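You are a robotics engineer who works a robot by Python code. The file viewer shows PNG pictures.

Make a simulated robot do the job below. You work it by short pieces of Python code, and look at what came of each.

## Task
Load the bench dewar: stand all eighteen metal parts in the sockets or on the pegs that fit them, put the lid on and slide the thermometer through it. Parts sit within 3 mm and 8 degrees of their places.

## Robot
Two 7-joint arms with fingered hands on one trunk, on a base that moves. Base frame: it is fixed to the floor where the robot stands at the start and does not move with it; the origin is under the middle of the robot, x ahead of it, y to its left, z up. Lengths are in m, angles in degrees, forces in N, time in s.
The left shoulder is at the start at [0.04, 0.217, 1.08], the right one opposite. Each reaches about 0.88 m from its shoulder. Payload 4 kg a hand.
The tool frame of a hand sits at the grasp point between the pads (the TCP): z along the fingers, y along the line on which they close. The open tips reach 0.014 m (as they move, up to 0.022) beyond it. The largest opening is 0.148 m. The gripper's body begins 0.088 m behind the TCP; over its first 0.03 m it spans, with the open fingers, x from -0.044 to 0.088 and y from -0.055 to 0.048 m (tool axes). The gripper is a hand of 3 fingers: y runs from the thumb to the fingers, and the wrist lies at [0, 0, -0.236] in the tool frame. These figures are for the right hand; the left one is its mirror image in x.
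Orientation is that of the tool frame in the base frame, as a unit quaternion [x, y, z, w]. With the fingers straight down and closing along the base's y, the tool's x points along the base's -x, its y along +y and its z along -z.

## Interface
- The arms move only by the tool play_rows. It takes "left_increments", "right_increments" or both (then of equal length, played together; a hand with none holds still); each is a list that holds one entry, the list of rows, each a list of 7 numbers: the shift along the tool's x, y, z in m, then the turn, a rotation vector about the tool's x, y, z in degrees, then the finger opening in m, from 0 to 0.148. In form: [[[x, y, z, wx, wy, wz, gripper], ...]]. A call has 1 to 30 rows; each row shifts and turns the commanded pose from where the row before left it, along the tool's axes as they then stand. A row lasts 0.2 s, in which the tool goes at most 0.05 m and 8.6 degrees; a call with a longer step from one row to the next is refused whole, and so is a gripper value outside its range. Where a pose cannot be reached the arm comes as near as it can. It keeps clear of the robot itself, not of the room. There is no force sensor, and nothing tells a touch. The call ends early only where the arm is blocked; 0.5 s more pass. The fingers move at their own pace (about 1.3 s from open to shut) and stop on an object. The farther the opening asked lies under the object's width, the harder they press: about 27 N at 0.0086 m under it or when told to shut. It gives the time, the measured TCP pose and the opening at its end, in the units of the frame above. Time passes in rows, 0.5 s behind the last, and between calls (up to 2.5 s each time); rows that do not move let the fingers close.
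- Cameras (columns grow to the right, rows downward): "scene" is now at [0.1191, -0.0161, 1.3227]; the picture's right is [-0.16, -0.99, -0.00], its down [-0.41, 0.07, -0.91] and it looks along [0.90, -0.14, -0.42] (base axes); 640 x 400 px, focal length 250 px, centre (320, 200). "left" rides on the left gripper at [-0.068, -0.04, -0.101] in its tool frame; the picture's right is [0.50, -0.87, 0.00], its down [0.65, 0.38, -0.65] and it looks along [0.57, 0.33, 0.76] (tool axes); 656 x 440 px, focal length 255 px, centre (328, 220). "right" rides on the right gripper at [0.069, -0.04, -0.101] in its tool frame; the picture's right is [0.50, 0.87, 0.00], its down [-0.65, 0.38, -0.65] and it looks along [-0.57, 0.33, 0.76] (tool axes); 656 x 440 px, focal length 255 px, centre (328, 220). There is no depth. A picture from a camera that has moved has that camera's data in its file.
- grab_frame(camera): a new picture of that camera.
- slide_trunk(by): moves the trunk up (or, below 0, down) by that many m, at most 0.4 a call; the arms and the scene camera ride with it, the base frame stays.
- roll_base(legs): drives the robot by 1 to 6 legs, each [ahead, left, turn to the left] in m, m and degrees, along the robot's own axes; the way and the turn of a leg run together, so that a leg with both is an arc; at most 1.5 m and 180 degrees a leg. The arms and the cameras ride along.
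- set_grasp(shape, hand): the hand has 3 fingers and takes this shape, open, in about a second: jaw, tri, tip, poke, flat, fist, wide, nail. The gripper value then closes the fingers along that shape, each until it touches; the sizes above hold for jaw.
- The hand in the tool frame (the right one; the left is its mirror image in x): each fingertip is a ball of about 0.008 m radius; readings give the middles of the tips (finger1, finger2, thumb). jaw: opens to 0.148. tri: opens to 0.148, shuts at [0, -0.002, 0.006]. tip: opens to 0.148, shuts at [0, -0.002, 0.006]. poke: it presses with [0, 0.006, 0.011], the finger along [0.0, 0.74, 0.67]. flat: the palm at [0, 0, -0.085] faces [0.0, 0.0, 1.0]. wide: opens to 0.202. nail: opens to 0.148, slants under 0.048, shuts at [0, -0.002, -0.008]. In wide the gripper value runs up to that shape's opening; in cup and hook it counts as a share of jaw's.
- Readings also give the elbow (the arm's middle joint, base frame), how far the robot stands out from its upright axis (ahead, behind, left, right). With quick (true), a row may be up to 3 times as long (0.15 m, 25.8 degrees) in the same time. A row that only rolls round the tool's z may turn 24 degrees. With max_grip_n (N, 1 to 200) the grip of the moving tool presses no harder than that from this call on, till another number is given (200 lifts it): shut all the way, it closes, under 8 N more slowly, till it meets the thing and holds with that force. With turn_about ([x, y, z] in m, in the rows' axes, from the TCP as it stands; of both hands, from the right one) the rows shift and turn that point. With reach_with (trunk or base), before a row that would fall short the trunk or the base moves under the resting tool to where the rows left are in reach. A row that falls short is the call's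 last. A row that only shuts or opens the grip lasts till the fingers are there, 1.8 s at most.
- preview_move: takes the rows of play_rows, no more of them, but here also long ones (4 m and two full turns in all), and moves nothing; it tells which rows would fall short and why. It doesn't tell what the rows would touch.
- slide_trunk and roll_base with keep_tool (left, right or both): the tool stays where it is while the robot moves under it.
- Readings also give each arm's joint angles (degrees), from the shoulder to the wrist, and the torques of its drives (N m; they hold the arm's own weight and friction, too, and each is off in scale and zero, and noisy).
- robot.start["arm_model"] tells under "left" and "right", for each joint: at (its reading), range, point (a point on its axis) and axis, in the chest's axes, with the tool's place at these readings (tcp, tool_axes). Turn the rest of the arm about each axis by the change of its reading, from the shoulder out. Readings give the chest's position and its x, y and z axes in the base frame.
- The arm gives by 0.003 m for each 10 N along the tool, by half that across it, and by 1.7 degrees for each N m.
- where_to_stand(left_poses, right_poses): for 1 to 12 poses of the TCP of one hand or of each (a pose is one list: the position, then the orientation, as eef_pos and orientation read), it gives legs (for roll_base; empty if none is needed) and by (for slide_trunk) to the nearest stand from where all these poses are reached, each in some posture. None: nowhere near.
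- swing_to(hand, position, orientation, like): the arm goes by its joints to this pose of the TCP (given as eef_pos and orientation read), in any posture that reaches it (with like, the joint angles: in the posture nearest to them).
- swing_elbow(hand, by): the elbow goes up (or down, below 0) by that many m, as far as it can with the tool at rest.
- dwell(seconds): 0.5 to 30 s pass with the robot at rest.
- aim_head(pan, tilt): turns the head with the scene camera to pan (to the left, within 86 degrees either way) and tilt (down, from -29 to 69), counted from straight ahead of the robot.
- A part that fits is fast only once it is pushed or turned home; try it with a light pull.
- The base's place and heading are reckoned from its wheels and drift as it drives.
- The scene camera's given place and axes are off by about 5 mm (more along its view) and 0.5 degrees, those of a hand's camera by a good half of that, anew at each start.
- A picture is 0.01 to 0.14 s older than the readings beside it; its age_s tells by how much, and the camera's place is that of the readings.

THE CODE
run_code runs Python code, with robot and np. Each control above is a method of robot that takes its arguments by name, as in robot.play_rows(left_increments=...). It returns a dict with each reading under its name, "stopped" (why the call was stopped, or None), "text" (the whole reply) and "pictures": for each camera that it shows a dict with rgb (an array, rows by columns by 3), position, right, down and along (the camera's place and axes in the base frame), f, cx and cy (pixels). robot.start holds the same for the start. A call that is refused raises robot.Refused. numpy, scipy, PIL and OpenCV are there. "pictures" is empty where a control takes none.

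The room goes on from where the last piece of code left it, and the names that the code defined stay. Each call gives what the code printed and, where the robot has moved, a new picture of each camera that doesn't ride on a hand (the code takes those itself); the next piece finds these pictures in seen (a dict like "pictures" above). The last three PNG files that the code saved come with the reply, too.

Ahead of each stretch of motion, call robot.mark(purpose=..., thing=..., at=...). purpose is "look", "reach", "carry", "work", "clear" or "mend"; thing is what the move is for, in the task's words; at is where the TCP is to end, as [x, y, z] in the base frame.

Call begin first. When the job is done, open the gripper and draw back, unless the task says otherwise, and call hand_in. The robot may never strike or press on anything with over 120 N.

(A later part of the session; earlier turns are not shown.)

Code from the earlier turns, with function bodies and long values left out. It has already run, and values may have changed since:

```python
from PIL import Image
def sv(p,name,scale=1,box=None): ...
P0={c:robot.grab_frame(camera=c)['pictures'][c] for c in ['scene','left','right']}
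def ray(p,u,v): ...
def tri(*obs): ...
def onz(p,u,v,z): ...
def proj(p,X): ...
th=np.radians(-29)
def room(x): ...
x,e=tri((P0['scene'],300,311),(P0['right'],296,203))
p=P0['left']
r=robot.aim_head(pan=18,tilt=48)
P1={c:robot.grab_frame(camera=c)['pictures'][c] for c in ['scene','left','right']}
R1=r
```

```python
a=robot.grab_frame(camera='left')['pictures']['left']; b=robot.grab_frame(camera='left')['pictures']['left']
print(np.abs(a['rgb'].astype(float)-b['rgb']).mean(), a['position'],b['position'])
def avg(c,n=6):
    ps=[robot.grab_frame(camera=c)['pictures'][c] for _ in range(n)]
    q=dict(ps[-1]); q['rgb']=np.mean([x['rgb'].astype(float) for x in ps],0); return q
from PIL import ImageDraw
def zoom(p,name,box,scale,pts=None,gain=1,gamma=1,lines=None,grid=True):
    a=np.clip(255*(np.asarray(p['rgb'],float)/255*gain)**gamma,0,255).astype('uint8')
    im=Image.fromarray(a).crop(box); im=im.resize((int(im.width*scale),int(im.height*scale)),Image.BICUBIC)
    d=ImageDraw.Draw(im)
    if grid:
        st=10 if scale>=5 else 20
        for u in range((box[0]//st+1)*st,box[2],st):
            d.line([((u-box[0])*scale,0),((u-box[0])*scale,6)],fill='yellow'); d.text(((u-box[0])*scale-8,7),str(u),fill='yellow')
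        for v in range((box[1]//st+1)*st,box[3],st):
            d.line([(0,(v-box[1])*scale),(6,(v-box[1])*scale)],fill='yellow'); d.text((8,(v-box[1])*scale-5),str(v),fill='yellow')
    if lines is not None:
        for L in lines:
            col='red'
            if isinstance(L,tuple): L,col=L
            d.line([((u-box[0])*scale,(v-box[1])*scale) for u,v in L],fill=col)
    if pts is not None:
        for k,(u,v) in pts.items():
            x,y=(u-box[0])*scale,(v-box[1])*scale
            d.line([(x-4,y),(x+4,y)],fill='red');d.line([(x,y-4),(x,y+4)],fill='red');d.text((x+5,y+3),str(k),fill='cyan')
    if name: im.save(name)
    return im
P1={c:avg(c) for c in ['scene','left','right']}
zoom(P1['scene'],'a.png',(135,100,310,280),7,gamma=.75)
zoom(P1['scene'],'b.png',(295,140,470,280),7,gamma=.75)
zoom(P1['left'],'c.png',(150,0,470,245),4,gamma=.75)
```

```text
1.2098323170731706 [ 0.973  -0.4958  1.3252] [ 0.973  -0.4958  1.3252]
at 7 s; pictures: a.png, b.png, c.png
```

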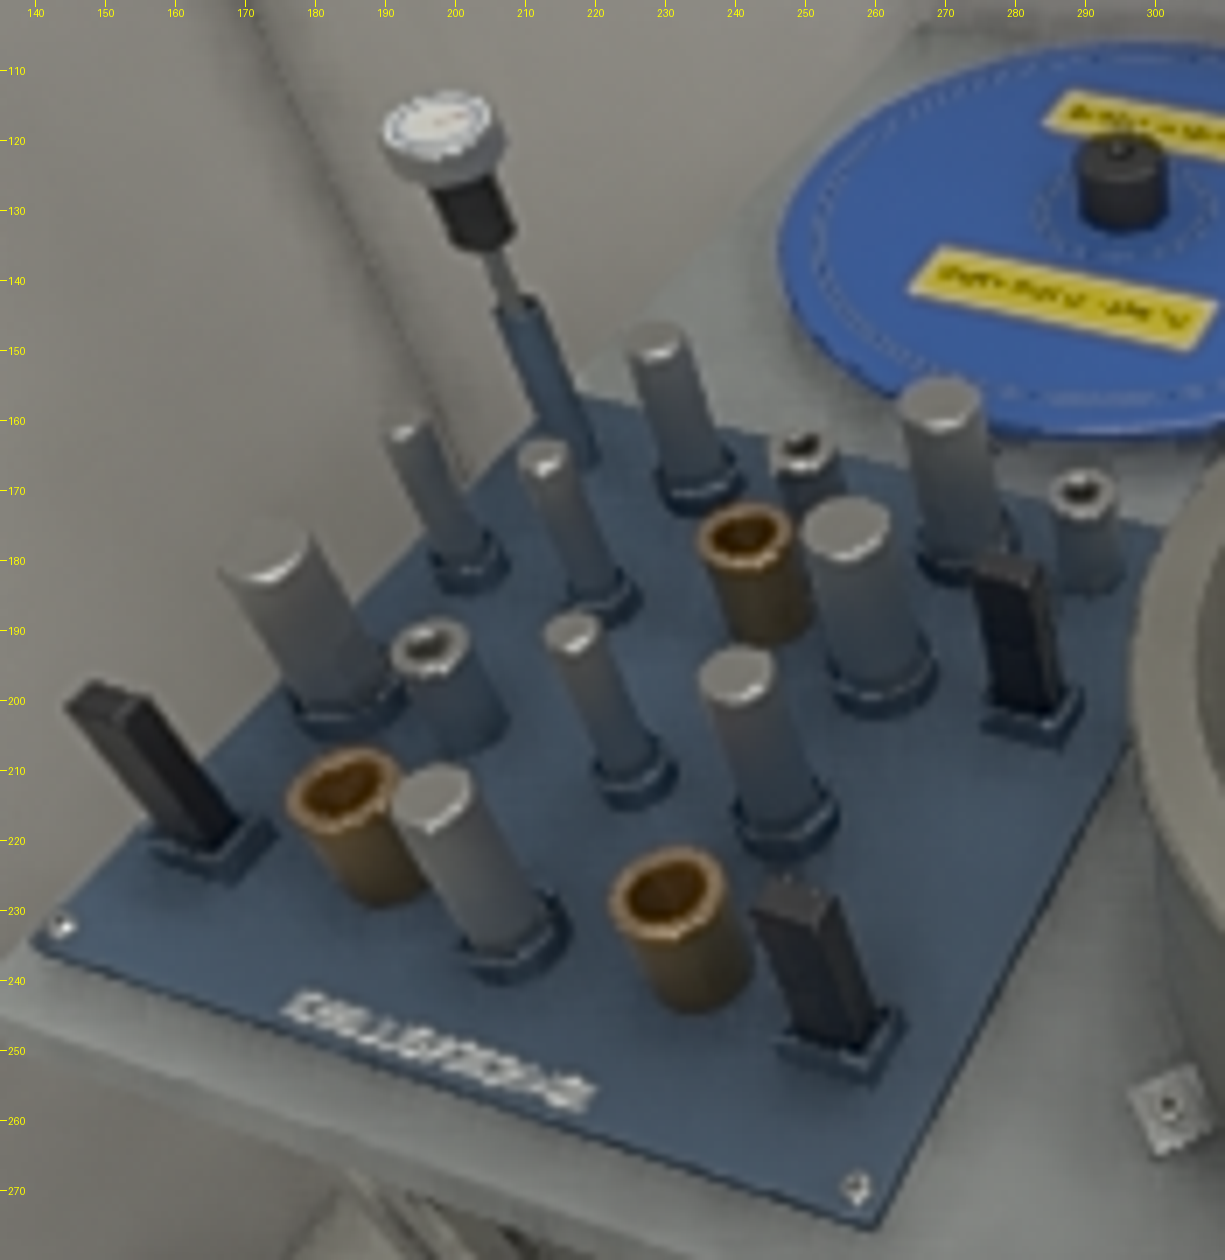

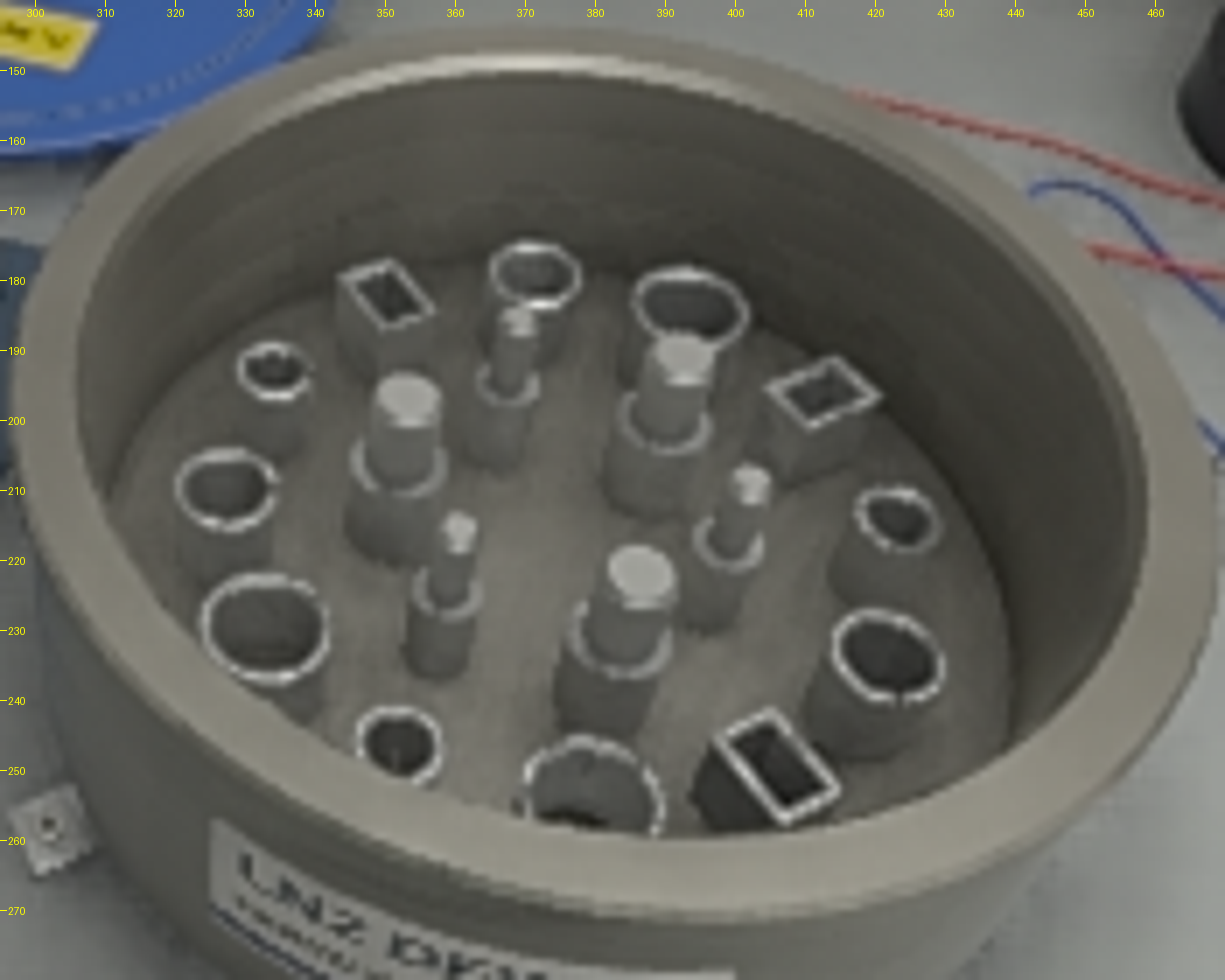

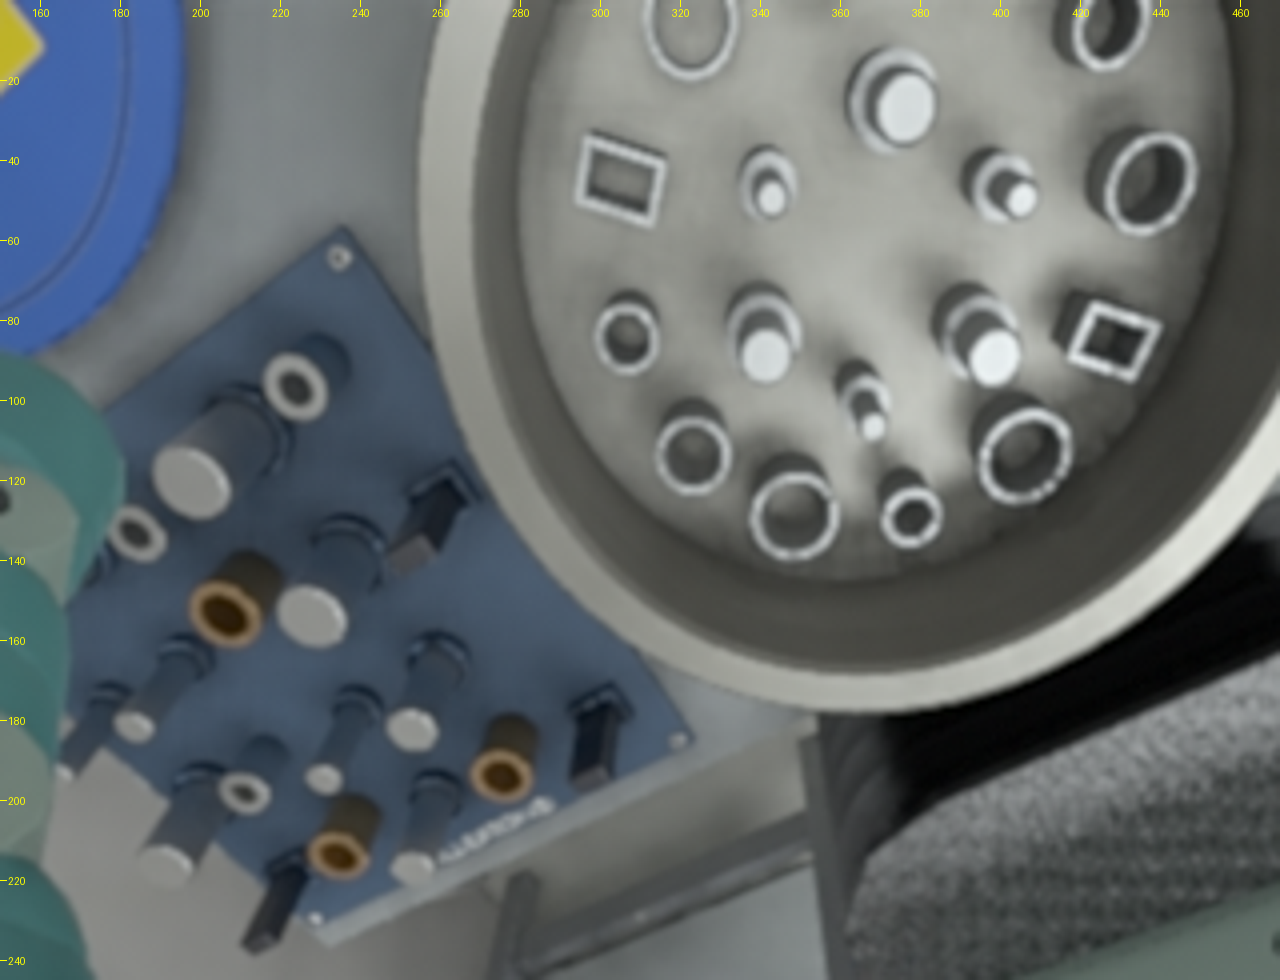

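```python
from scipy.spatial.transform import Rotation as Rot
from scipy.optimize import least_squares
W_o=np.array([0.5112,-0.2605,0]); W_R=Rot.from_euler('z',-29.1,degrees=True).as_matrix()
def toW(x): return W_R.T@(np.asarray(x,float)-W_o)
def toB(x): return W_R@np.asarray(x,float)+W_o
def camW(p):
    q=dict(p); q['position']=toW(p['position'])
    for k in ['right','down','along']: q[k]=W_R.T@np.asarray(p[k])
    return q
C1={c:camW(P1[c]) for c in P1}
def un(d,box,s): return {k:(box[0]+x/s,box[1]+y/s) for k,(x,y) in d.items()}
obsS=un(dict(T=(438,118),S1=(406,428),S2=(545,457),S3=(573,633),M1=(657,342),M2=(737,673),M3=(432,795),L1=(267,553),L2=(940,402),L3=(846,528),K1=(107,700),K2=(1005,568),K3=(792,905),B1=(745,535),B2=(343,790),B3=(668,892),V1=(802,448),V2=(1082,490),V3=(430,645),FL=(62,925),FR=(856,1188),knob=(1120,152),foot1=(1168,1105)),(135,100),7)
obsS.update(un(dict(A=(274,370),B=(226,490),C=(265,629),D=(399,746),F=(777,767),G=(888,656),H=(898,519),I=(824,393),J=(690,310),K=(535,276),L=(386,294),p1=(408,398),p2=(520,320),p3=(685,357),p4=(752,483),p5=(642,573),p6=(459,530)),(295,140),7))
obsL=un(dict(V2=(295,387),L2=(192,483),V1=(136,533),B1=(225,613),L3=(312,617),K2=(411,553),S2=(135,727),S1=(62,772),L1=(168,865),V3=(244,793),S3=(323,779),M2=(412,730),B2=(338,856),M3=(412,868),B3=(501,777),K3=(590,778),K1=(260,941),BR=(339,258),FR=(679,741),FL=(316,919),A=(627,339),B=(693,455),C=(794,515),D=(911,517),E=(1025,456),F=(1114,340),G=(1150,183),L=(620,179),p1=(765,355),p2=(770,197),p3=(905,106),p4=(1021,199),p5=(994,357),p6=(872,426)),(150,0),4)
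X1={}
for k in obsS:
    if k in obsL:
        x,e=tri((C1['scene'],*obsS[k]),(C1['left'],*obsL[k])); X1[k]=x; print(k,x,round(e[0],4))
zoom(P1['right'],'a.png',(340,60,500,330),5,gamma=.75,pts={k:proj(C1['right'],x) for k,x in X1.items()})
zoom(P1['right'],'b.png',(530,130,656,330),6,gamma=.75,pts={k:proj(C1['right'],x) for k,x in X1.items()})
```

```text
S1 [0.432  0.424  0.9281] 0.0006
S2 [0.432  0.372  0.9297] 0.0005
S3 [0.3678 0.319  0.9304] 0.0009
M2 [0.3676 0.2652 0.9311] 0.0019
M3 [0.3049 0.3189 0.9318] 0.0012
L1 [0.3683 0.4239 0.9308] 0.0004
L2 [0.4952 0.2654 0.9284] 0.0021
L3 [0.431  0.2652 0.9296] 0.0021
K1 [0.3062 0.4247 0.9311] 0.0009
K2 [0.431  0.2124 0.928 ] 0.0031
K3 [0.3037 0.2123 0.9295] 0.003
B1 [0.4456 0.316  0.8995] 0.0018
B2 [0.3156 0.3696 0.9022] 0.0008
B3 [0.3127 0.2624 0.9025] 0.0017
V1 [0.4909 0.3205 0.8988] 0.0016
V2 [0.4992 0.2197 0.8996] 0.0027
V3 [0.371  0.3813 0.9022] 0.0008
FL [0.2681 0.4463 0.867 ] 0.0009
FR [0.2656 0.188  0.8661] 0.0031
A [0.4502 0.0975 0.9113] 0.0039
B [0.4022 0.0978 0.9111] 0.0038
C [0.3608 0.0744 0.911 ] 0.004
D [0.3367 0.0332 0.9124] 0.0041
F [ 0.3604 -0.0565  0.9116] 0.0047
G [ 0.4022 -0.0804  0.9119] 0.0046
L [0.4924 0.0732 0.9108] 0.0043
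p1 [0.4264 0.0542 0.9385] 0.0041
p2 [0.4661 0.031  0.9378] 0.004
p3 [ 0.4661 -0.0151  0.9379] 0.0042
p4 [ 0.4258 -0.0374  0.9381] 0.0044
p5 [ 0.3865 -0.0141  0.9396] 0.0043
p6 [0.3863 0.0318 0.9386] 0.0041
at 7 s; pictures: a.png, b.png
```

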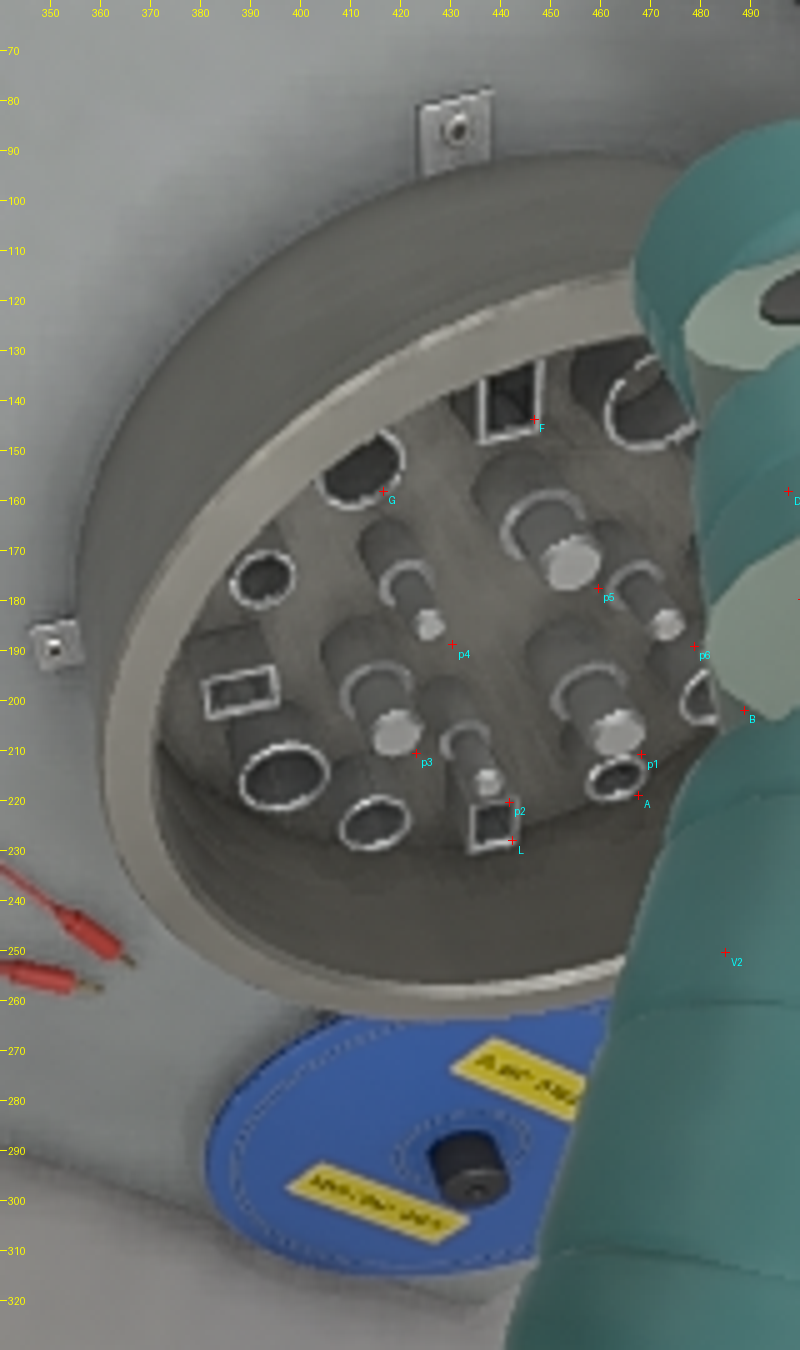

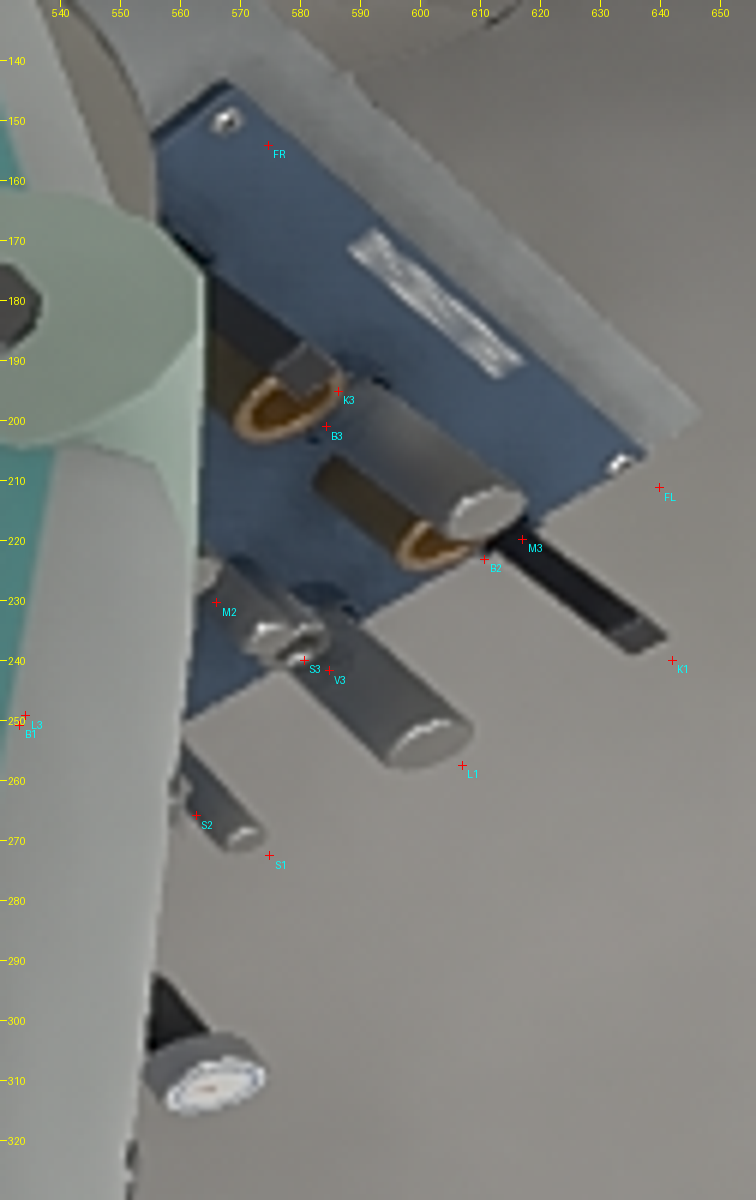

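```python
import os; print(os.cpu_count())
obsR=un(dict(G=(362,466),H=(263,578),I=(241,692),J=(284,776),K=(375,823),L=(495,825),A=(616,777),F=(511,398),p1=(618,731),p2=(488,782),p3=(397,733),p4=(428,625),p5=(573,563),p6=(668,624),knob=(477,1190)),(340,60),5)
obsR.update(un(dict(FR=(227,122),FL=(620,464),K3=(305,368),M3=(486,511),K1=(638,634),L1=(430,742),S1=(244,834),T=(215,1086)),(530,130),6))
def pert(p,e):
    # e: 3 transl (cam axes), 3 rot (cam axes)
    M=np.stack([p['right'],p['down'],p['along']],1)
    u,_,vt=np.linalg.svd(M);M=u@vt
    q=dict(p); q['position']=np.asarray(p['position'])+M@e[:3]
    M2=M@Rot.from_rotvec(e[3:6]).as_matrix()
    q['right'],q['down'],q['along']=M2[:,0],M2[:,1],M2[:,2]
    return q
OB={'scene':obsS,'left':obsL,'right':obsR}
names=sorted({k for k in list(obsS)+list(obsL) if sum(k in o for o in OB.values())>=2})
x0=np.concatenate([np.zeros(18)]+[tri(*[(C1[c],*OB[c][k]) for c in OB if k in OB[c]])[0] for k in names])
sig={'scene':[.004,.004,.008]+[np.radians(.4)]*3,'left':[.0025,.0025,.004]+[np.radians(.25)]*3,'right':[.0025,.0025,.004]+[np.radians(.25)]*3}
def res(x):
    out=[]
    for i,c in enumerate(OB):
        e=x[6*i:6*i+6]; q=pert(C1[c],e); out.append(e/np.array(sig[c]))
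        for j,k in enumerate(names):
            if k in OB[c]: out.append((proj(q,x[18+3*j:21+3*j])-OB[c][k])/.3)
    return np.concatenate(out)
so=least_squares(res,x0,x_scale=1e-3); print(so.cost,len(so.fun))
for i,c in enumerate(OB): print(c,so.x[6*i:6*i+3],np.degrees(so.x[6*i+3:6*i+6]))
XB={k:so.x[18+3*j:21+3*j] for j,k in enumerate(names)}
for k in XB: print(k,XB[k])
CB={c:pert(C1[c],so.x[6*i:6*i+6]) for i,c in enumerate(OB)}
```

```text
2
27.579070786174302 204
scene [ 0.0054  0.0047 -0.0058] [ 0.0085 -0.0401  0.0818]
left [-0.0016 -0.0011  0.0031] [ 0.1349 -0.018   0.0936]
right [ 0.0009  0.0021 -0.0035] [-0.0689  0.1286  0.1836]
A [0.451  0.0953 0.9061]
B [0.4025 0.0959 0.9056]
B1 [0.4466 0.3159 0.8948]
B2 [0.3156 0.3721 0.8951]
B3 [0.3125 0.2633 0.8954]
C [0.3606 0.0724 0.9049]
D [0.3359 0.0307 0.906 ]
F [ 0.3593 -0.0601  0.906 ]
FL [0.2675 0.4514 0.8578]
FR [0.2649 0.1885 0.8569]
G [ 0.4011 -0.0845  0.9057]
H [ 0.4502 -0.0851  0.905 ]
I [ 0.492  -0.0617  0.9063]
J [ 0.5167 -0.0199  0.905 ]
K [0.5174 0.0288 0.9051]
K1 [0.3058 0.428  0.9248]
K2 [0.4319 0.2113 0.9236]
K3 [0.3032 0.2125 0.9238]
L [0.493  0.0706 0.907 ]
L1 [0.369  0.4262 0.9252]
L2 [0.4962 0.2641 0.9252]
L3 [0.432  0.2647 0.9252]
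M2 [0.3682 0.2654 0.9256]
M3 [0.3045 0.3207 0.925 ]
S1 [0.4329 0.425  0.9237]
S2 [0.433  0.3726 0.9253]
S3 [0.3685 0.3199 0.9248]
T [0.4962 0.4261 0.9984]
V1 [0.4919 0.3198 0.8949]
V2 [0.5001 0.2182 0.8959]
V3 [0.3716 0.3831 0.8962]
knob [0.71   0.2887 0.8902]
p1 [0.4265 0.0516 0.9328]
p2 [0.4665 0.0282 0.9329]
p3 [ 0.4661 -0.0182  0.9332]
p4 [ 0.4257 -0.0409  0.933 ]
p5 [ 0.3858 -0.0174  0.9336]
p6 [0.3861 0.0291 0.933 ]
at 7 s; pictures: none, as the robot has not moved
```

```python
from scipy.ndimage import map_coordinates, gaussian_filter
def circ(c,r,n=48,a0=0,a1=360):
    t=np.radians(np.linspace(a0,a1,n)); return np.stack([c[0]+r*np.cos(t),c[1]+r*np.sin(t),np.full(n,c[2])],1)
DC=np.mean([XB['p%d'%i] for i in range(1,7)],0); print(DC)
def fitcirc(obs,c0,r0,fixxy=False):
    def f(x):
        o=[]
        for p,pts in obs:
            for u,v in pts:
                X=onz(p,u,v,x[2]); o.append(np.hypot(*(X[:2]-x[:2]))-x[3])
        return np.array(o)
    s=least_squares(f,[*c0,r0],x_scale=1e-3); return s.x,np.std(s.fun)
def U(l,box,s): return [(box[0]+x/s,box[1]+y/s) for x,y in l]
inner=[(CB['scene'],U([(76,400),(200,200),(540,70),(900,170),(1148,510),(1000,780),(700,840),(350,765)],(295,140),7)),(CB['left'],U([(473,200),(560,520),(850,673),(1100,600),(1275,420)],(150,0),4)),(CB['right'],U([(152,760),(300,475),(600,338),(250,925),(460,985)],(340,60),5))]
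print('inner',fitcirc(inner,[.426,.005,.97],.135))
outer=[(CB['scene'],U([(13,390),(540,28),(1218,520),(700,912)],(295,140),7)),(CB['left'],U([(418,200),(520,550),(860,714),(1150,632)],(150,0),4)),(CB['right'],U([(103,760),(460,1020)],(340,60),5))]
print('outer',fitcirc(outer,[.426,.005,.97],.15))
lid=[(CB['scene'],U([(778,240),(900,95),(1140,42),(1100,432),(880,380)],(135,100),7)+[(344.5,132)]),(CB['left'],U([(186,50),(150,230),(20,352)],(150,0),4)+[(50,62),(0,14)]),(CB['right'],U([(205,1160),(260,1060),(400,1275),(270,1248)],(340,60),5))]
print('lid',fitcirc(lid,[.71,.289,.87],.145))
for k,pts in dict(L3=[(804,535),(889,522),(846,499),(846,560)],M2=[(700,680),(776,665)],S3=[(545,637),(602,628)],B3=[(612,900),(725,885)],V3=[(392,652),(470,638)]).items():
    print(k,[round(float(2*np.hypot(*(onz(CB['scene'],u,v,XB[k][2])-XB[k])[:2])),4) for u,v in U(pts,(135,100),7)])
AM=robot.start['arm_model']['left']
def fk(q,full=False):
    R=np.eye(3);t=np.zeros(3);pts=[]
    for i in range(7):
        a=np.array(AM['axis'][i]);a/=np.linalg.norm(a);p=np.array(AM['point'][i])
        pts.append(R@p+t)
        Ri=Rot.from_rotvec(a*np.radians(q[i]-AM['at'][i])).as_matrix()
        t=R@(p-Ri@p)+t;R=R@Ri
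    X=R@np.array(AM['tcp'])+t;A=R@np.array(AM['tool_axes']).T
    return (X,A,pts) if full else (X,A)
X,A=fk(R1['left_joint angles']);Rc=np.array(R1['chest axes']).T
print(Rc@X+R1['chest position'],R1['left_eef_pos'],toW(R1['chest position']))
```

```text
[0.4261 0.0054 0.9331]
inner (array([0.4236, 0.0037, 0.9583, 0.1323]), np.float64(0.0026006956069406406))
outer (array([0.4227, 0.005 , 0.9631, 0.1496]), np.float64(0.002435320474320111))
lid (array([0.7088, 0.2854, 0.8621, 0.1485]), np.float64(0.0029485759106674474))
L3 [0.0253, 0.0259, 0.0269, 0.0286]
M2 [0.0203, 0.0217]
S3 [0.0146, 0.0173]
B3 [0.0292, 0.0313]
V3 [0.0218, 0.0242]
[ 0.93   -0.4237  1.2244] [0.933, -0.4273, 1.2234] [ 0.0057 -0.0061  1.0773]
at 7 s; pictures: none, as the robot has not moved
```

```python
DOWN=np.diag([-1.,1,-1])
def Ryaw(psi): return Rot.from_euler('z',psi,degrees=True).as_matrix()@DOWN
def poseW(r,h='left'):
    return toW(r[h+'_eef_pos']), W_R.T@Rot.from_quat(r[h+'_orientation']).as_matrix()
def yawof(R):
    M=R@DOWN; return float(np.degrees(np.arctan2(M[1,0]-M[0,1],M[0,0]+M[1,1])))
def tiltof(R): return np.degrees(R[:2,2])
def rows_from(P,R,poses):
    rows=[]
    for p,Rr,g in poses:
        d=R.T@(p-P); w=np.degrees(Rot.from_matrix(R.T@Rr).as_rotvec())
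        rows.append([*map(float,d),*map(float,w),float(g)]); P,R=p,Rr
    return rows
LAST=R1
P,R=poseW(LAST);print(P,yawof(R),tiltof(R))
for tgt,psi in [((.368,.265,.91),45),((.305,.428,.91),45),((.305,.428,.91),105),((.496,.426,1.12),45),((.517,-.02,.93),15),((.336,.03,.93),75),((.40,-.085,1.04),45),((.45,-.085,.93),75),((.30,.21,.88),-15),((.305,.21,1.04),15)]:
    n=10
    ps=[(P+(np.array(tgt)-P)*(i+1)/n,Ryaw(psi*(i+1)/n),.04) for i in range(n)]
    r=robot.preview_move(left_increments=[rows_from(P,R,ps)]); print(tgt,psi,r['text'][:400])
print(r.keys())
```

```text
[0.4497 0.0594 1.2234] 0.02698158383866042 [-0.1109 -0.0288]
(0.368, 0.265, 0.91) 45 every row is in reach
left fingertips at the last pose, as now bent (base frame): [[1.02, -0.147, 0.906], [0.883, -0.186, 0.906], [0.985, -0.285, 0.906]]
(0.305, 0.428, 0.91) 45 every row is in reach
left fingertips at the last pose, as now bent (base frame): [[1.044, 0.026, 0.906], [0.908, -0.013, 0.906], [1.009, -0.112, 0.906]]
(0.305, 0.428, 0.91) 105 every row is in reach
left fingertips at the last pose, as now bent (base frame): [[0.965, 0.046, 0.906], [0.93, -0.092, 0.906], [1.067, -0.053, 0.906]]
(0.496, 0.426, 1.12) 45 every row is in reach
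left fingertips at the last pose, as now bent (base frame): [[1.21, -0.069, 1.116], [1.073, -0.108, 1.116], [1.175, -0.207, 1.116]]
(0.517, -0.02, 0.93) 15 every row is in reach
left fingertips at the last pose, as now bent (base frame): [[1.033, -0.505, 0.926], [0.895, -0.47, 0.926], [0.934, -0.607, 0.926]]
(0.336, 0.03, 0.93) 75 every row is in reach
left fingertips at the last pose, as now bent (base frame): [[0.84, -0.316, 0.926], [0.741, -0.418, 0.926], [0.879, -0.453, 0.926]]
(0.4, -0.085, 1.04) 45 every row is in reach
left fingertips at the last pose, as now bent (base frame): [[0.877, -0.468, 1.036], [0.74, -0.507, 1.036], [0.842, -0.606, 1.036]]
(0.45, -0.085, 0.93) 75 every row is in reach
left fingertips at the last pose, as now bent (base frame): [[0.884, -0.472, 0.926], [0.784, -0.574, 0.926], [0.922, -0.609, 0.926]]
(0.3, 0.21, 0.88) -15 left hand would fall short: row 10 (row 10: joint 4 at its end (1 is at the shoulder); short by 0.017 m and 1.0 degrees; the last pose is in reach with the trunk moved by -0.05 m; with reach_with the robot looks for a place from which the rows are in reach)
left fingertips at the last pose, as now bent (base frame): [[0.956, -0.241, 0.876], [0.854, -0.142, 0.876], [0.819, -0.279, 0.876]]
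(0.305, 0.21, 1.04) 15 every row is in reach
left fingertips at the last pose, as now bent (base frame): [[0.96, -0.201, 1.036], [0.822, -0.166, 1.036], [0.861, -0.303, 1.036]]
dict_keys(['stopped', 'text', 'every row is in reach', 'left fingertips at the last pose, as now bent (base frame)', 'pictures'])
at 7 s; pictures: scene
```

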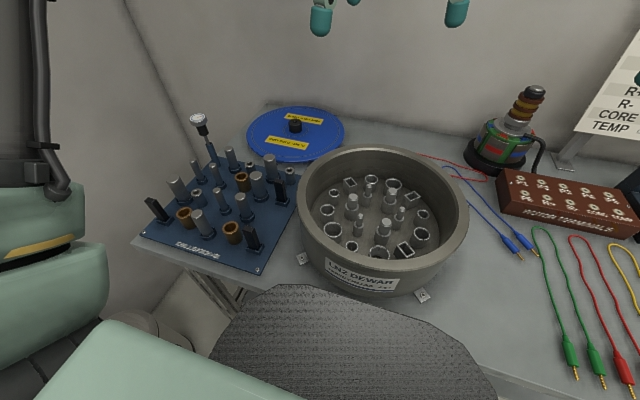

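```python
for q4 in [2,20,60,100,120,130,135,140,144]:
    q=list(AM['at']);q[3]=q4
    X,A,pts=fk(q,True); print(q4,np.linalg.norm(X-0.236*A[:,2]-pts[1]))
CH=toW(R1['chest position']); CHR=W_R.T@np.array(R1['chest axes']).T
lo,hi=np.array(AM['range']).T
def ik(p,Rr,q0,ch=None,w=1e-3):
    ch=CH if ch is None else ch
    mid=(lo+hi)/2;half=(hi-lo)/2
    def f(q):
        X,A=fk(q); return np.concatenate([(CHR@X+ch-p)*100,Rot.from_matrix((CHR@A).T@Rr).as_rotvec()*30,w*10*((q-mid)/half)**4])
    s=least_squares(f,np.clip(q0,lo+.1,hi-.1),bounds=(lo,hi)); return s.x,np.linalg.norm(s.fun[:6])
for dz in [0,-.06,.1,.25]:
  print('dz',dz)
  for tgt,psi in [((.303,.2125,.912),45),((.3125,.263,.883),45),((.305,.428,.91),45),((.496,.426,1.1),45),((.517,-.02,1.03),15),((.336,.03,.93),75),((.45,-.085,1.03),75)]:
    q,e=ik(np.array(tgt),Ryaw(psi),np.array(AM['at']),CH+[0,0,dz]); print(tgt,psi,q.round(0),round(e,3))
```

```text
2 0.6440505314986305
20 0.6439999146014119
60 0.5887849994008553
100 0.4645217443402885
120 0.3814636503775837
130 0.33601230508694246
135 0.31252886826428955
140 0.2886477960295272
144 0.26932239533331354
dz 0
(0.303, 0.2125, 0.912) 45 [ 109.   54.  -95.  144. -109.  106.   10.] 0.0
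(0.3125, 0.263, 0.883) 45 [ 104.   64.  -96.  142. -116.  108.   -2.] 0.0
(0.305, 0.428, 0.91) 45 [  85.   89.  -71.  128. -126.  127.  -51.] 0.0
(0.496, 0.426, 1.1) 45 [ 134.   50. -118.   70. -117.  135.  -79.] 0.0
(0.517, -0.02, 1.03) 15 [ 117.    5. -101.   71.  -99.  112.  -48.] 0.0
(0.336, 0.03, 0.93) 75 [ 111.   19.  -95.  126. -102.   96.   60.] 0.0
(0.45, -0.085, 1.03) 75 [119.  -0. -96.  79. -96. 109.  27.] 0.0
dz -0.06
(0.303, 0.2125, 0.912) 45 [118.  54. -92. 139. -99. 111.   5.] 0.0
(0.3125, 0.263, 0.883) 45 [ 114.   63.  -95.  139. -107.  114.   -7.] 0.0
(0.305, 0.428, 0.91) 45 [ 120.   86.  -94.  124. -129.  142.  -60.] 0.0
(0.496, 0.426, 1.1) 45 [ 140.   43. -125.   58. -118.  143.  -92.] 0.0
(0.517, -0.02, 1.03) 15 [ 123.    3. -102.   62.  -97.  120.  -58.] 0.0
(0.336, 0.03, 0.93) 75 [118.  20. -91. 121. -94. 101.  53.] 0.0
(0.45, -0.085, 1.03) 75 [125.  -2. -97.  71. -93. 116.  18.] 0.0
dz 0.1
(0.303, 0.2125, 0.912) 45 [  66.   52.  -68.  144. -143.  129.   -3.] 0.5
(0.3125, 0.263, 0.883) 45 [  86.   64. -101.  141. -133.   99.    3.] 0.0
(0.305, 0.428, 0.91) 45 [ -14.  110.   -9.  129. -108.   69.  -25.] 0.0
(0.496, 0.426, 1.1) 45 [ 122.   58. -110.   83. -118.  123.  -65.] 0.0
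(0.517, -0.02, 1.03) 15 [ 107.    8. -101.   80. -104.  103.  -37.] 0.0
(0.336, 0.03, 0.93) 75 [  99.   18. -103.  128. -116.   91.   67.] 0.0
(0.45, -0.085, 1.03) 75 [ 108.    1.  -98.   87. -103.  101.   38.] 0.0
dz 0.25
(0.303, 0.2125, 0.912) 45 [  72.   51. -111.  134. -150.   89.   19.] 0.0
(0.3125, 0.263, 0.883) 45 [  65.   58. -106.  128. -149.   83.    9.] 0.0
(0.305, 0.428, 0.91) 45 [  49.   82.  -83.  119. -134.   75.  -24.] 0.0
(0.496, 0.426, 1.1) 45 [  99.   63. -101.   90. -119.  104.  -51.] 0.0
(0.517, -0.02, 1.03) 15 [  91.    8. -104.   81. -114.   92.  -29.] 0.0
(0.336, 0.03, 0.93) 75 [  82.   16. -115.  120. -136.   85.   70.] 0.0
(0.45, -0.085, 1.03) 75 [  91.    0. -103.   88. -115.   91.   45.] 0.0
at 7 s; pictures: none, as the robot has not moved
```

```python
from scipy.spatial.transform import Slerp
def plan(P0_,R0_,g0,wps,acc=0.016,wmax=8.0):
    """wps: dicts p, R (optional), g (optional), v (m/row on the leg), b (blend radius at that point)"""
    Ps=[np.array(P0_,float)];Rs=[R0_];Gs=[g0];Vs=[];Bs=[0]
    for w in wps:
        Ps.append(np.array(w['p'],float));Rs.append(w.get('R',Rs[-1]));Gs.append(w.get('g',Gs[-1]));Vs.append(w.get('v',.042));Bs.append(w.get('b',0))
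    n=len(wps);L=[max(np.linalg.norm(Ps[i+1]-Ps[i]),1e-6) for i in range(n)]
    pts=[];us=[]
    for i in range(n):
        b0=min(Bs[i],L[i]*.5 if i<n-1 else L[i]*.95,L[i-1]*(.5 if i>1 else .95)) if i>0 else 0
        b1=min(Bs[i+1],L[i]*.5 if i>0 else L[i]*.95,L[i+1]*(.5 if i+1<n-1 else .95)) if i<n-1 else 0
        for t in np.linspace(b0/L[i],1-b1/L[i],60,endpoint=(i==n-1)):
            pts.append(Ps[i]+(Ps[i+1]-Ps[i])*t);us.append(i+t)
        if b1>0:
            a=Ps[i+1]+(Ps[i]-Ps[i+1])*b1/L[i];c=Ps[i+1]+(Ps[i+2]-Ps[i+1])*b1/L[i+1]
            for t in np.linspace(0,1,30,endpoint=False):
                pts.append((1-t)**2*a+2*t*(1-t)*Ps[i+1]+t*t*c);us.append(i+1-(1-t)**2*b1/L[i]+t*t*b1/L[i+1])
    pts=np.array(pts);us=np.clip(np.array(us),0,n)
    sl=Slerp(np.arange(n+1),Rot.from_matrix(np.array(Rs)));rr=sl(us)
    dp=np.linalg.norm(np.diff(pts,axis=0),axis=1);da=np.degrees((rr[:-1].inv()*rr[1:]).magnitude())
    ds=np.maximum(np.maximum(dp,da*.042/wmax),1e-9)
    v=np.array([Vs[min(int(u),n-1)] for u in us]);v[0]=v[-1]=0.004
    for i in range(1,len(v)): v[i]=min(v[i],np.sqrt(v[i-1]**2+2*acc*ds[i-1]))
    for i in range(len(v)-2,-1,-1): v[i]=min(v[i],np.sqrt(v[i+1]**2+2*acc*ds[i]))
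    T=np.concatenate([[0],np.cumsum(ds/((v[1:]+v[:-1])/2))]);N=max(1,int(np.ceil(T[-1]-.05)))
    out=[]
    for t in np.linspace(0,T[-1],N+1)[1:]:
        u=np.interp(t,T,us);out.append((np.array([np.interp(t,T,pts[:,k]) for k in range(3)]),sl(u).as_matrix(),float(np.interp(u,np.arange(n+1),Gs))))
    return out
class ST: pass
ST.P,ST.R=poseW(R1);ST.R=Ryaw(0);ST.g=0.148;ST.last=R1
LOG=[]
def play(poses,**kw):
    rows=rows_from(ST.P,ST.R,poses); assert len(rows)<=30,len(rows)
    r=robot.play_rows(left_increments=[rows],**kw)
    ST.P,ST.R,ST.g=poses[-1];ST.last=r;LOG.append((ST.P.copy(),ST.R.copy(),ST.g,r))
    P,R=poseW(r)
    print('rows',len(rows),'t',r['clock'],'stop',r['stopped'],'P',P,'err mm',((P-ST.P)*1e3).round(1),'yaw %.1f'%yawof(R),'rot err',np.degrees(Rot.from_matrix(R@ST.R.T).as_rotvec()).round(2),'grip',r['left_grip_width'],'q',r['left_joint angles'],'chest z',r['chest position'][2])
    return r
def go(wps,acc=0.016,**kw): return play(plan(ST.P,ST.R,ST.g,wps,acc),**kw)
def mark(purpose,thing,p): robot.mark(purpose=purpose,thing=thing,at=[round(float(x),4) for x in toB(p)])
IM={}
def snap(name,cams=('left','scene'),n=4):
    for c in cams:
        q=camW(avg(c,n)); q['cam']=c; q['r']=ST.last; q['cmd']=(ST.P.copy(),ST.R.copy()); IM[name+'_'+c[0]]=q
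    return IM[name+'_'+cams[0][0]]
for c in C1: IM['i0_'+c[0]]=dict(C1[c],cam=c,r=R1,cmd=(ST.P.copy(),ST.R.copy()))
tg=np.array([XB['M2'][0],XB['M2'][1],0.99])
mark('reach','middle pin',tg)
r=go([dict(p=tg+[0,0,.06],R=Ryaw(15),g=.036,b=.05),dict(p=tg)])
print(r['text'])
snap('i1',('left','scene','right'))
sv(IM['i1_l'],'a.png',2); zoom(IM['i1_s'],'b.png',(110,0,340,280),4.5,gamma=.75); zoom(IM['i1_r'],'c.png',(400,150,656,440),4,gamma=.75)
```

```text
rows 11 t 10.5 stop None P [0.3659 0.2681 0.9921] err mm [-2.3  2.7  2.1] yaw 14.8 rot err [-0.15  0.06 -0.15] grip 0.0347 q [125.0, 58.8, -102.9, 125.3, -103.6, 115.0, -47.8] chest z 1.0804
clock: 10.5
left_eef_pos: [0.9613, -0.2042, 0.9921]
left_orientation: [0.124, 0.992, -0.001, -0.001]
left_grip_width: 0.0347
left_shape: jaw
left_fingertips: [[-0.0223, 0.0133, 0.0061], [0.0216, 0.0137, 0.0064], [-0.0006, -0.026, 0.0066]]
left_joint angles: [125.0, 58.8, -102.9, 125.3, -103.6, 115.0, -47.8]
left_joint torques: [8.81, -5.3, 4.55, -2.74, 0.05, 0.05, -0.13]
left_elbow: [0.9547, 0.0775, 1.1967]
right_eef_pos: [0.7125, -0.6702, 1.1885]
right_orientation: [0.253, 0.968, 0.001, 0.0]
right_grip_width: 0.1479
right_shape: jaw
right_fingertips: [[0.0711, 0.0417, 0.0064], [-0.0713, 0.0404, 0.0053], [-0.0007, -0.0819, 0.0065]]
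right_joint angles: [-13.3, 146.5, 38.9, 96.1, -72.4, 115.2, 87.3]
right_joint torques: [12.03, 7.58, 2.59, -5.03, -0.03, -0.03, -0.04]
right_elbow: [0.4336, -0.6819, 1.382]
left joints allow a turn about the tool's z of: [120.0, -240.0]
trunk travel left (down, up): [-0.25, 0.256]
robot x, y, heading: [0.5112, -0.2605, -29.1]
stands out: [0.467, 0.276, 0.583, 0.483]
chest position: [0.514, -0.2677, 1.0804]
chest axes: [[0.8731, -0.4876, -0.0032], [0.4876, 0.8731, -0.0004], [0.003, -0.0012, 1.0]]
head pan, tilt: [18.1, 48.0]
at 11 s; pictures: scene, a.png, b.png, c.png
```

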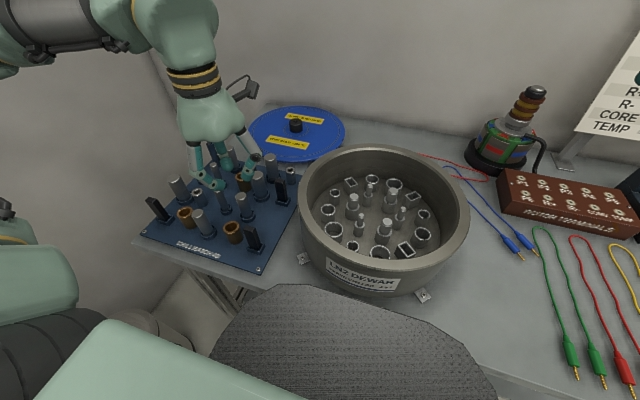

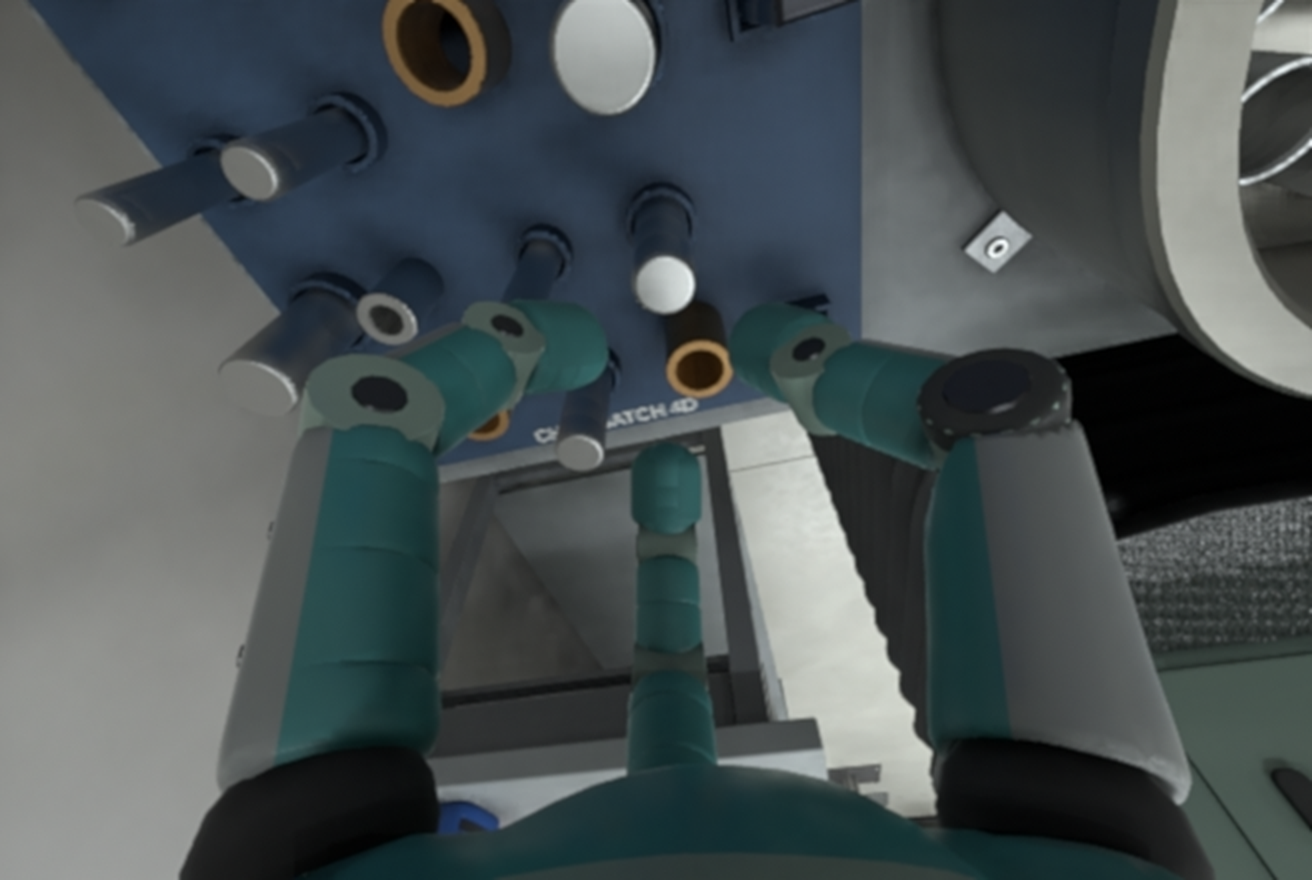

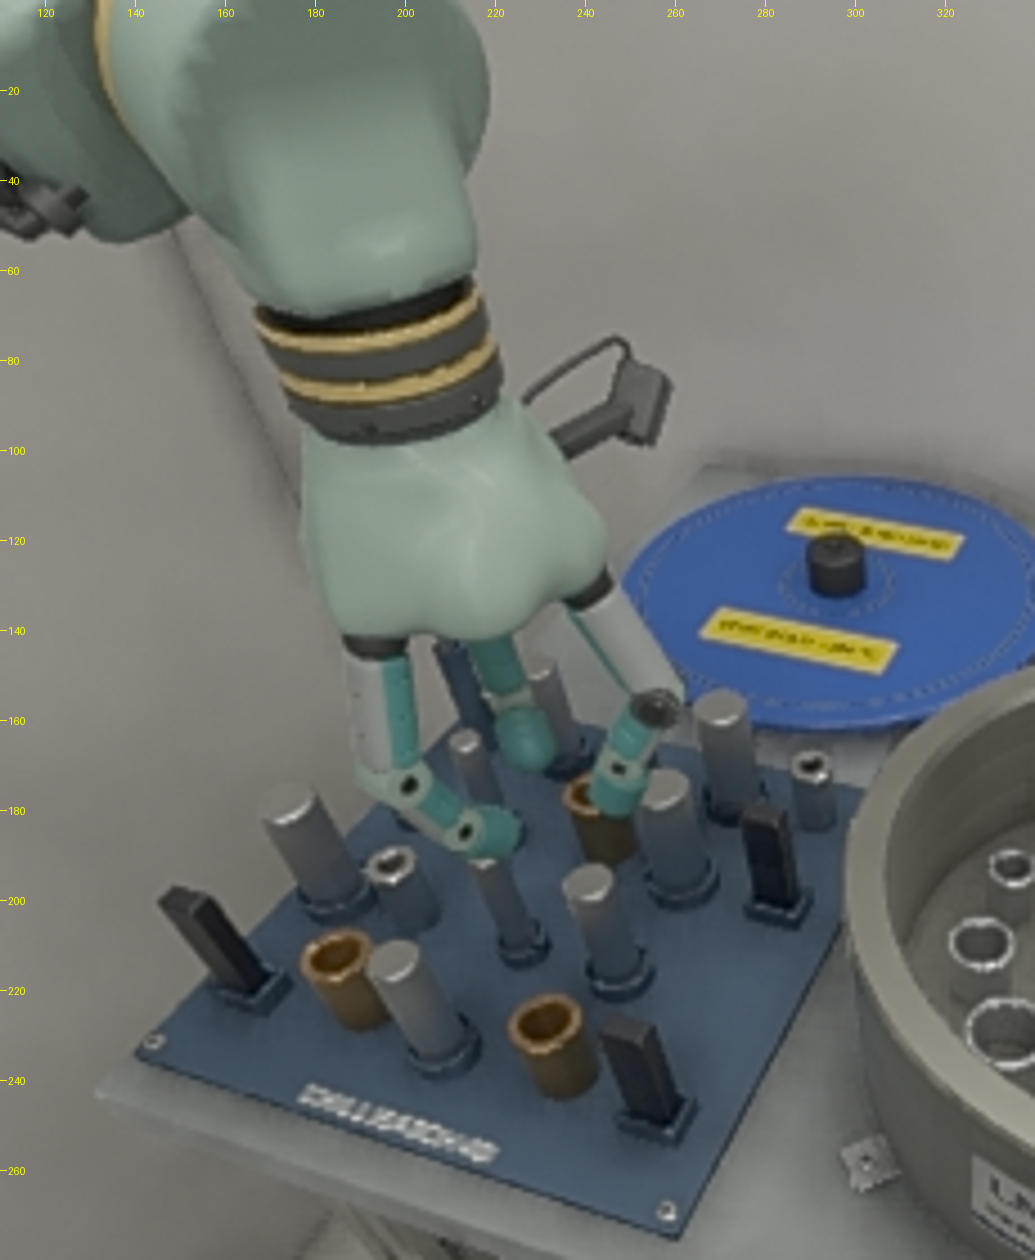

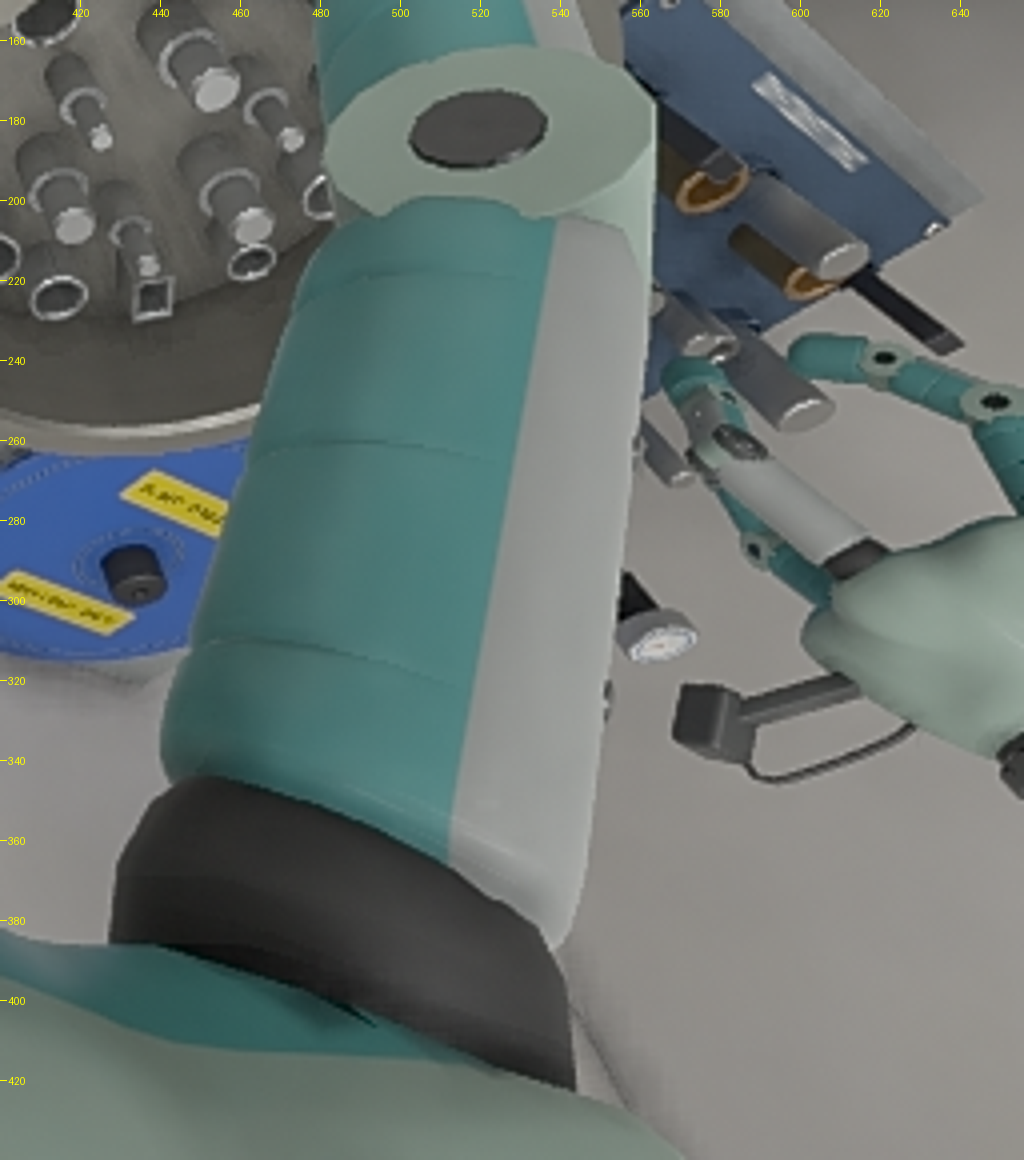

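```python
def Mof(p):
    M=np.stack([p['right'],p['down'],p['along']],1);u,_,vt=np.linalg.svd(M);return u@vt
for k in ['i0_l','i1_l']:
    p=IM[k];P,R=poseW(p['r']);print(R.T@(p['position']-P),'\n',R.T@Mof(p))
p=IM['i1_l'];P,R=poseW(p['r'])
CT=dict(position=R.T@(p['position']-P),f=p['f'],cx=p['cx'],cy=p['cy']);M=R.T@Mof(p);CT['right'],CT['down'],CT['along']=M.T
def onplane(c,u,v,n,d):
    o,e=ray(c,u,v);return o+e*(d-o@n)/(e@n)
for nm,ang,pts in [('f1',150,[(508,325),(380,394)]),('th',270,[(808,350),(987,385)])]:
    a=np.radians(ang);rad=np.array([np.cos(a),np.sin(a),0]);n=np.array([-np.sin(a),np.cos(a),0])
    if n@CT['position']<0:n=-n
    for u,v in pts:
        for d in [.008,.010]:
            X=onplane(CT,u/2,v/2,n,d);print(nm,d,round(X@rad,4),round(X[2],4))
eL=so.x[6:12]
q=pert(p,eL)
pts={k:proj(q,x) for k,x in XB.items() if (x-q['position'])@q['along']>0.02}
for i,t in enumerate(p['r']['left_fingertips']): pts['t%d'%i]=proj(q,P+R@np.array(t))
zoom(p,'a.png',(20,0,656,270),2.2,pts=pts,gamma=.8)
zoom(p,'b.png',(200,70,460,300),5,pts=pts,gamma=.8)
```

```text
[-0.068  -0.0405 -0.1019] 
 [[ 0.5028  0.6532  0.5662]
 [-0.8644  0.38    0.3292]
 [-0.0001 -0.6549  0.7557]]
[-0.0679 -0.0403 -0.1011] 
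 [[ 0.4994  0.6541  0.5681]
 [-0.8664  0.3772  0.3273]
 [-0.0002 -0.6556  0.7551]]
f1 0.008 0.0395 -0.0039
f1 0.01 0.0395 -0.0071
f1 0.008 0.0523 -0.0376
f1 0.01 0.0518 -0.0397
th 0.008 0.0401 -0.0144
th 0.01 0.0401 -0.0173
th 0.008 0.0604 -0.041
th 0.01 0.0598 -0.043
at 11 s; pictures: a.png, b.png
```

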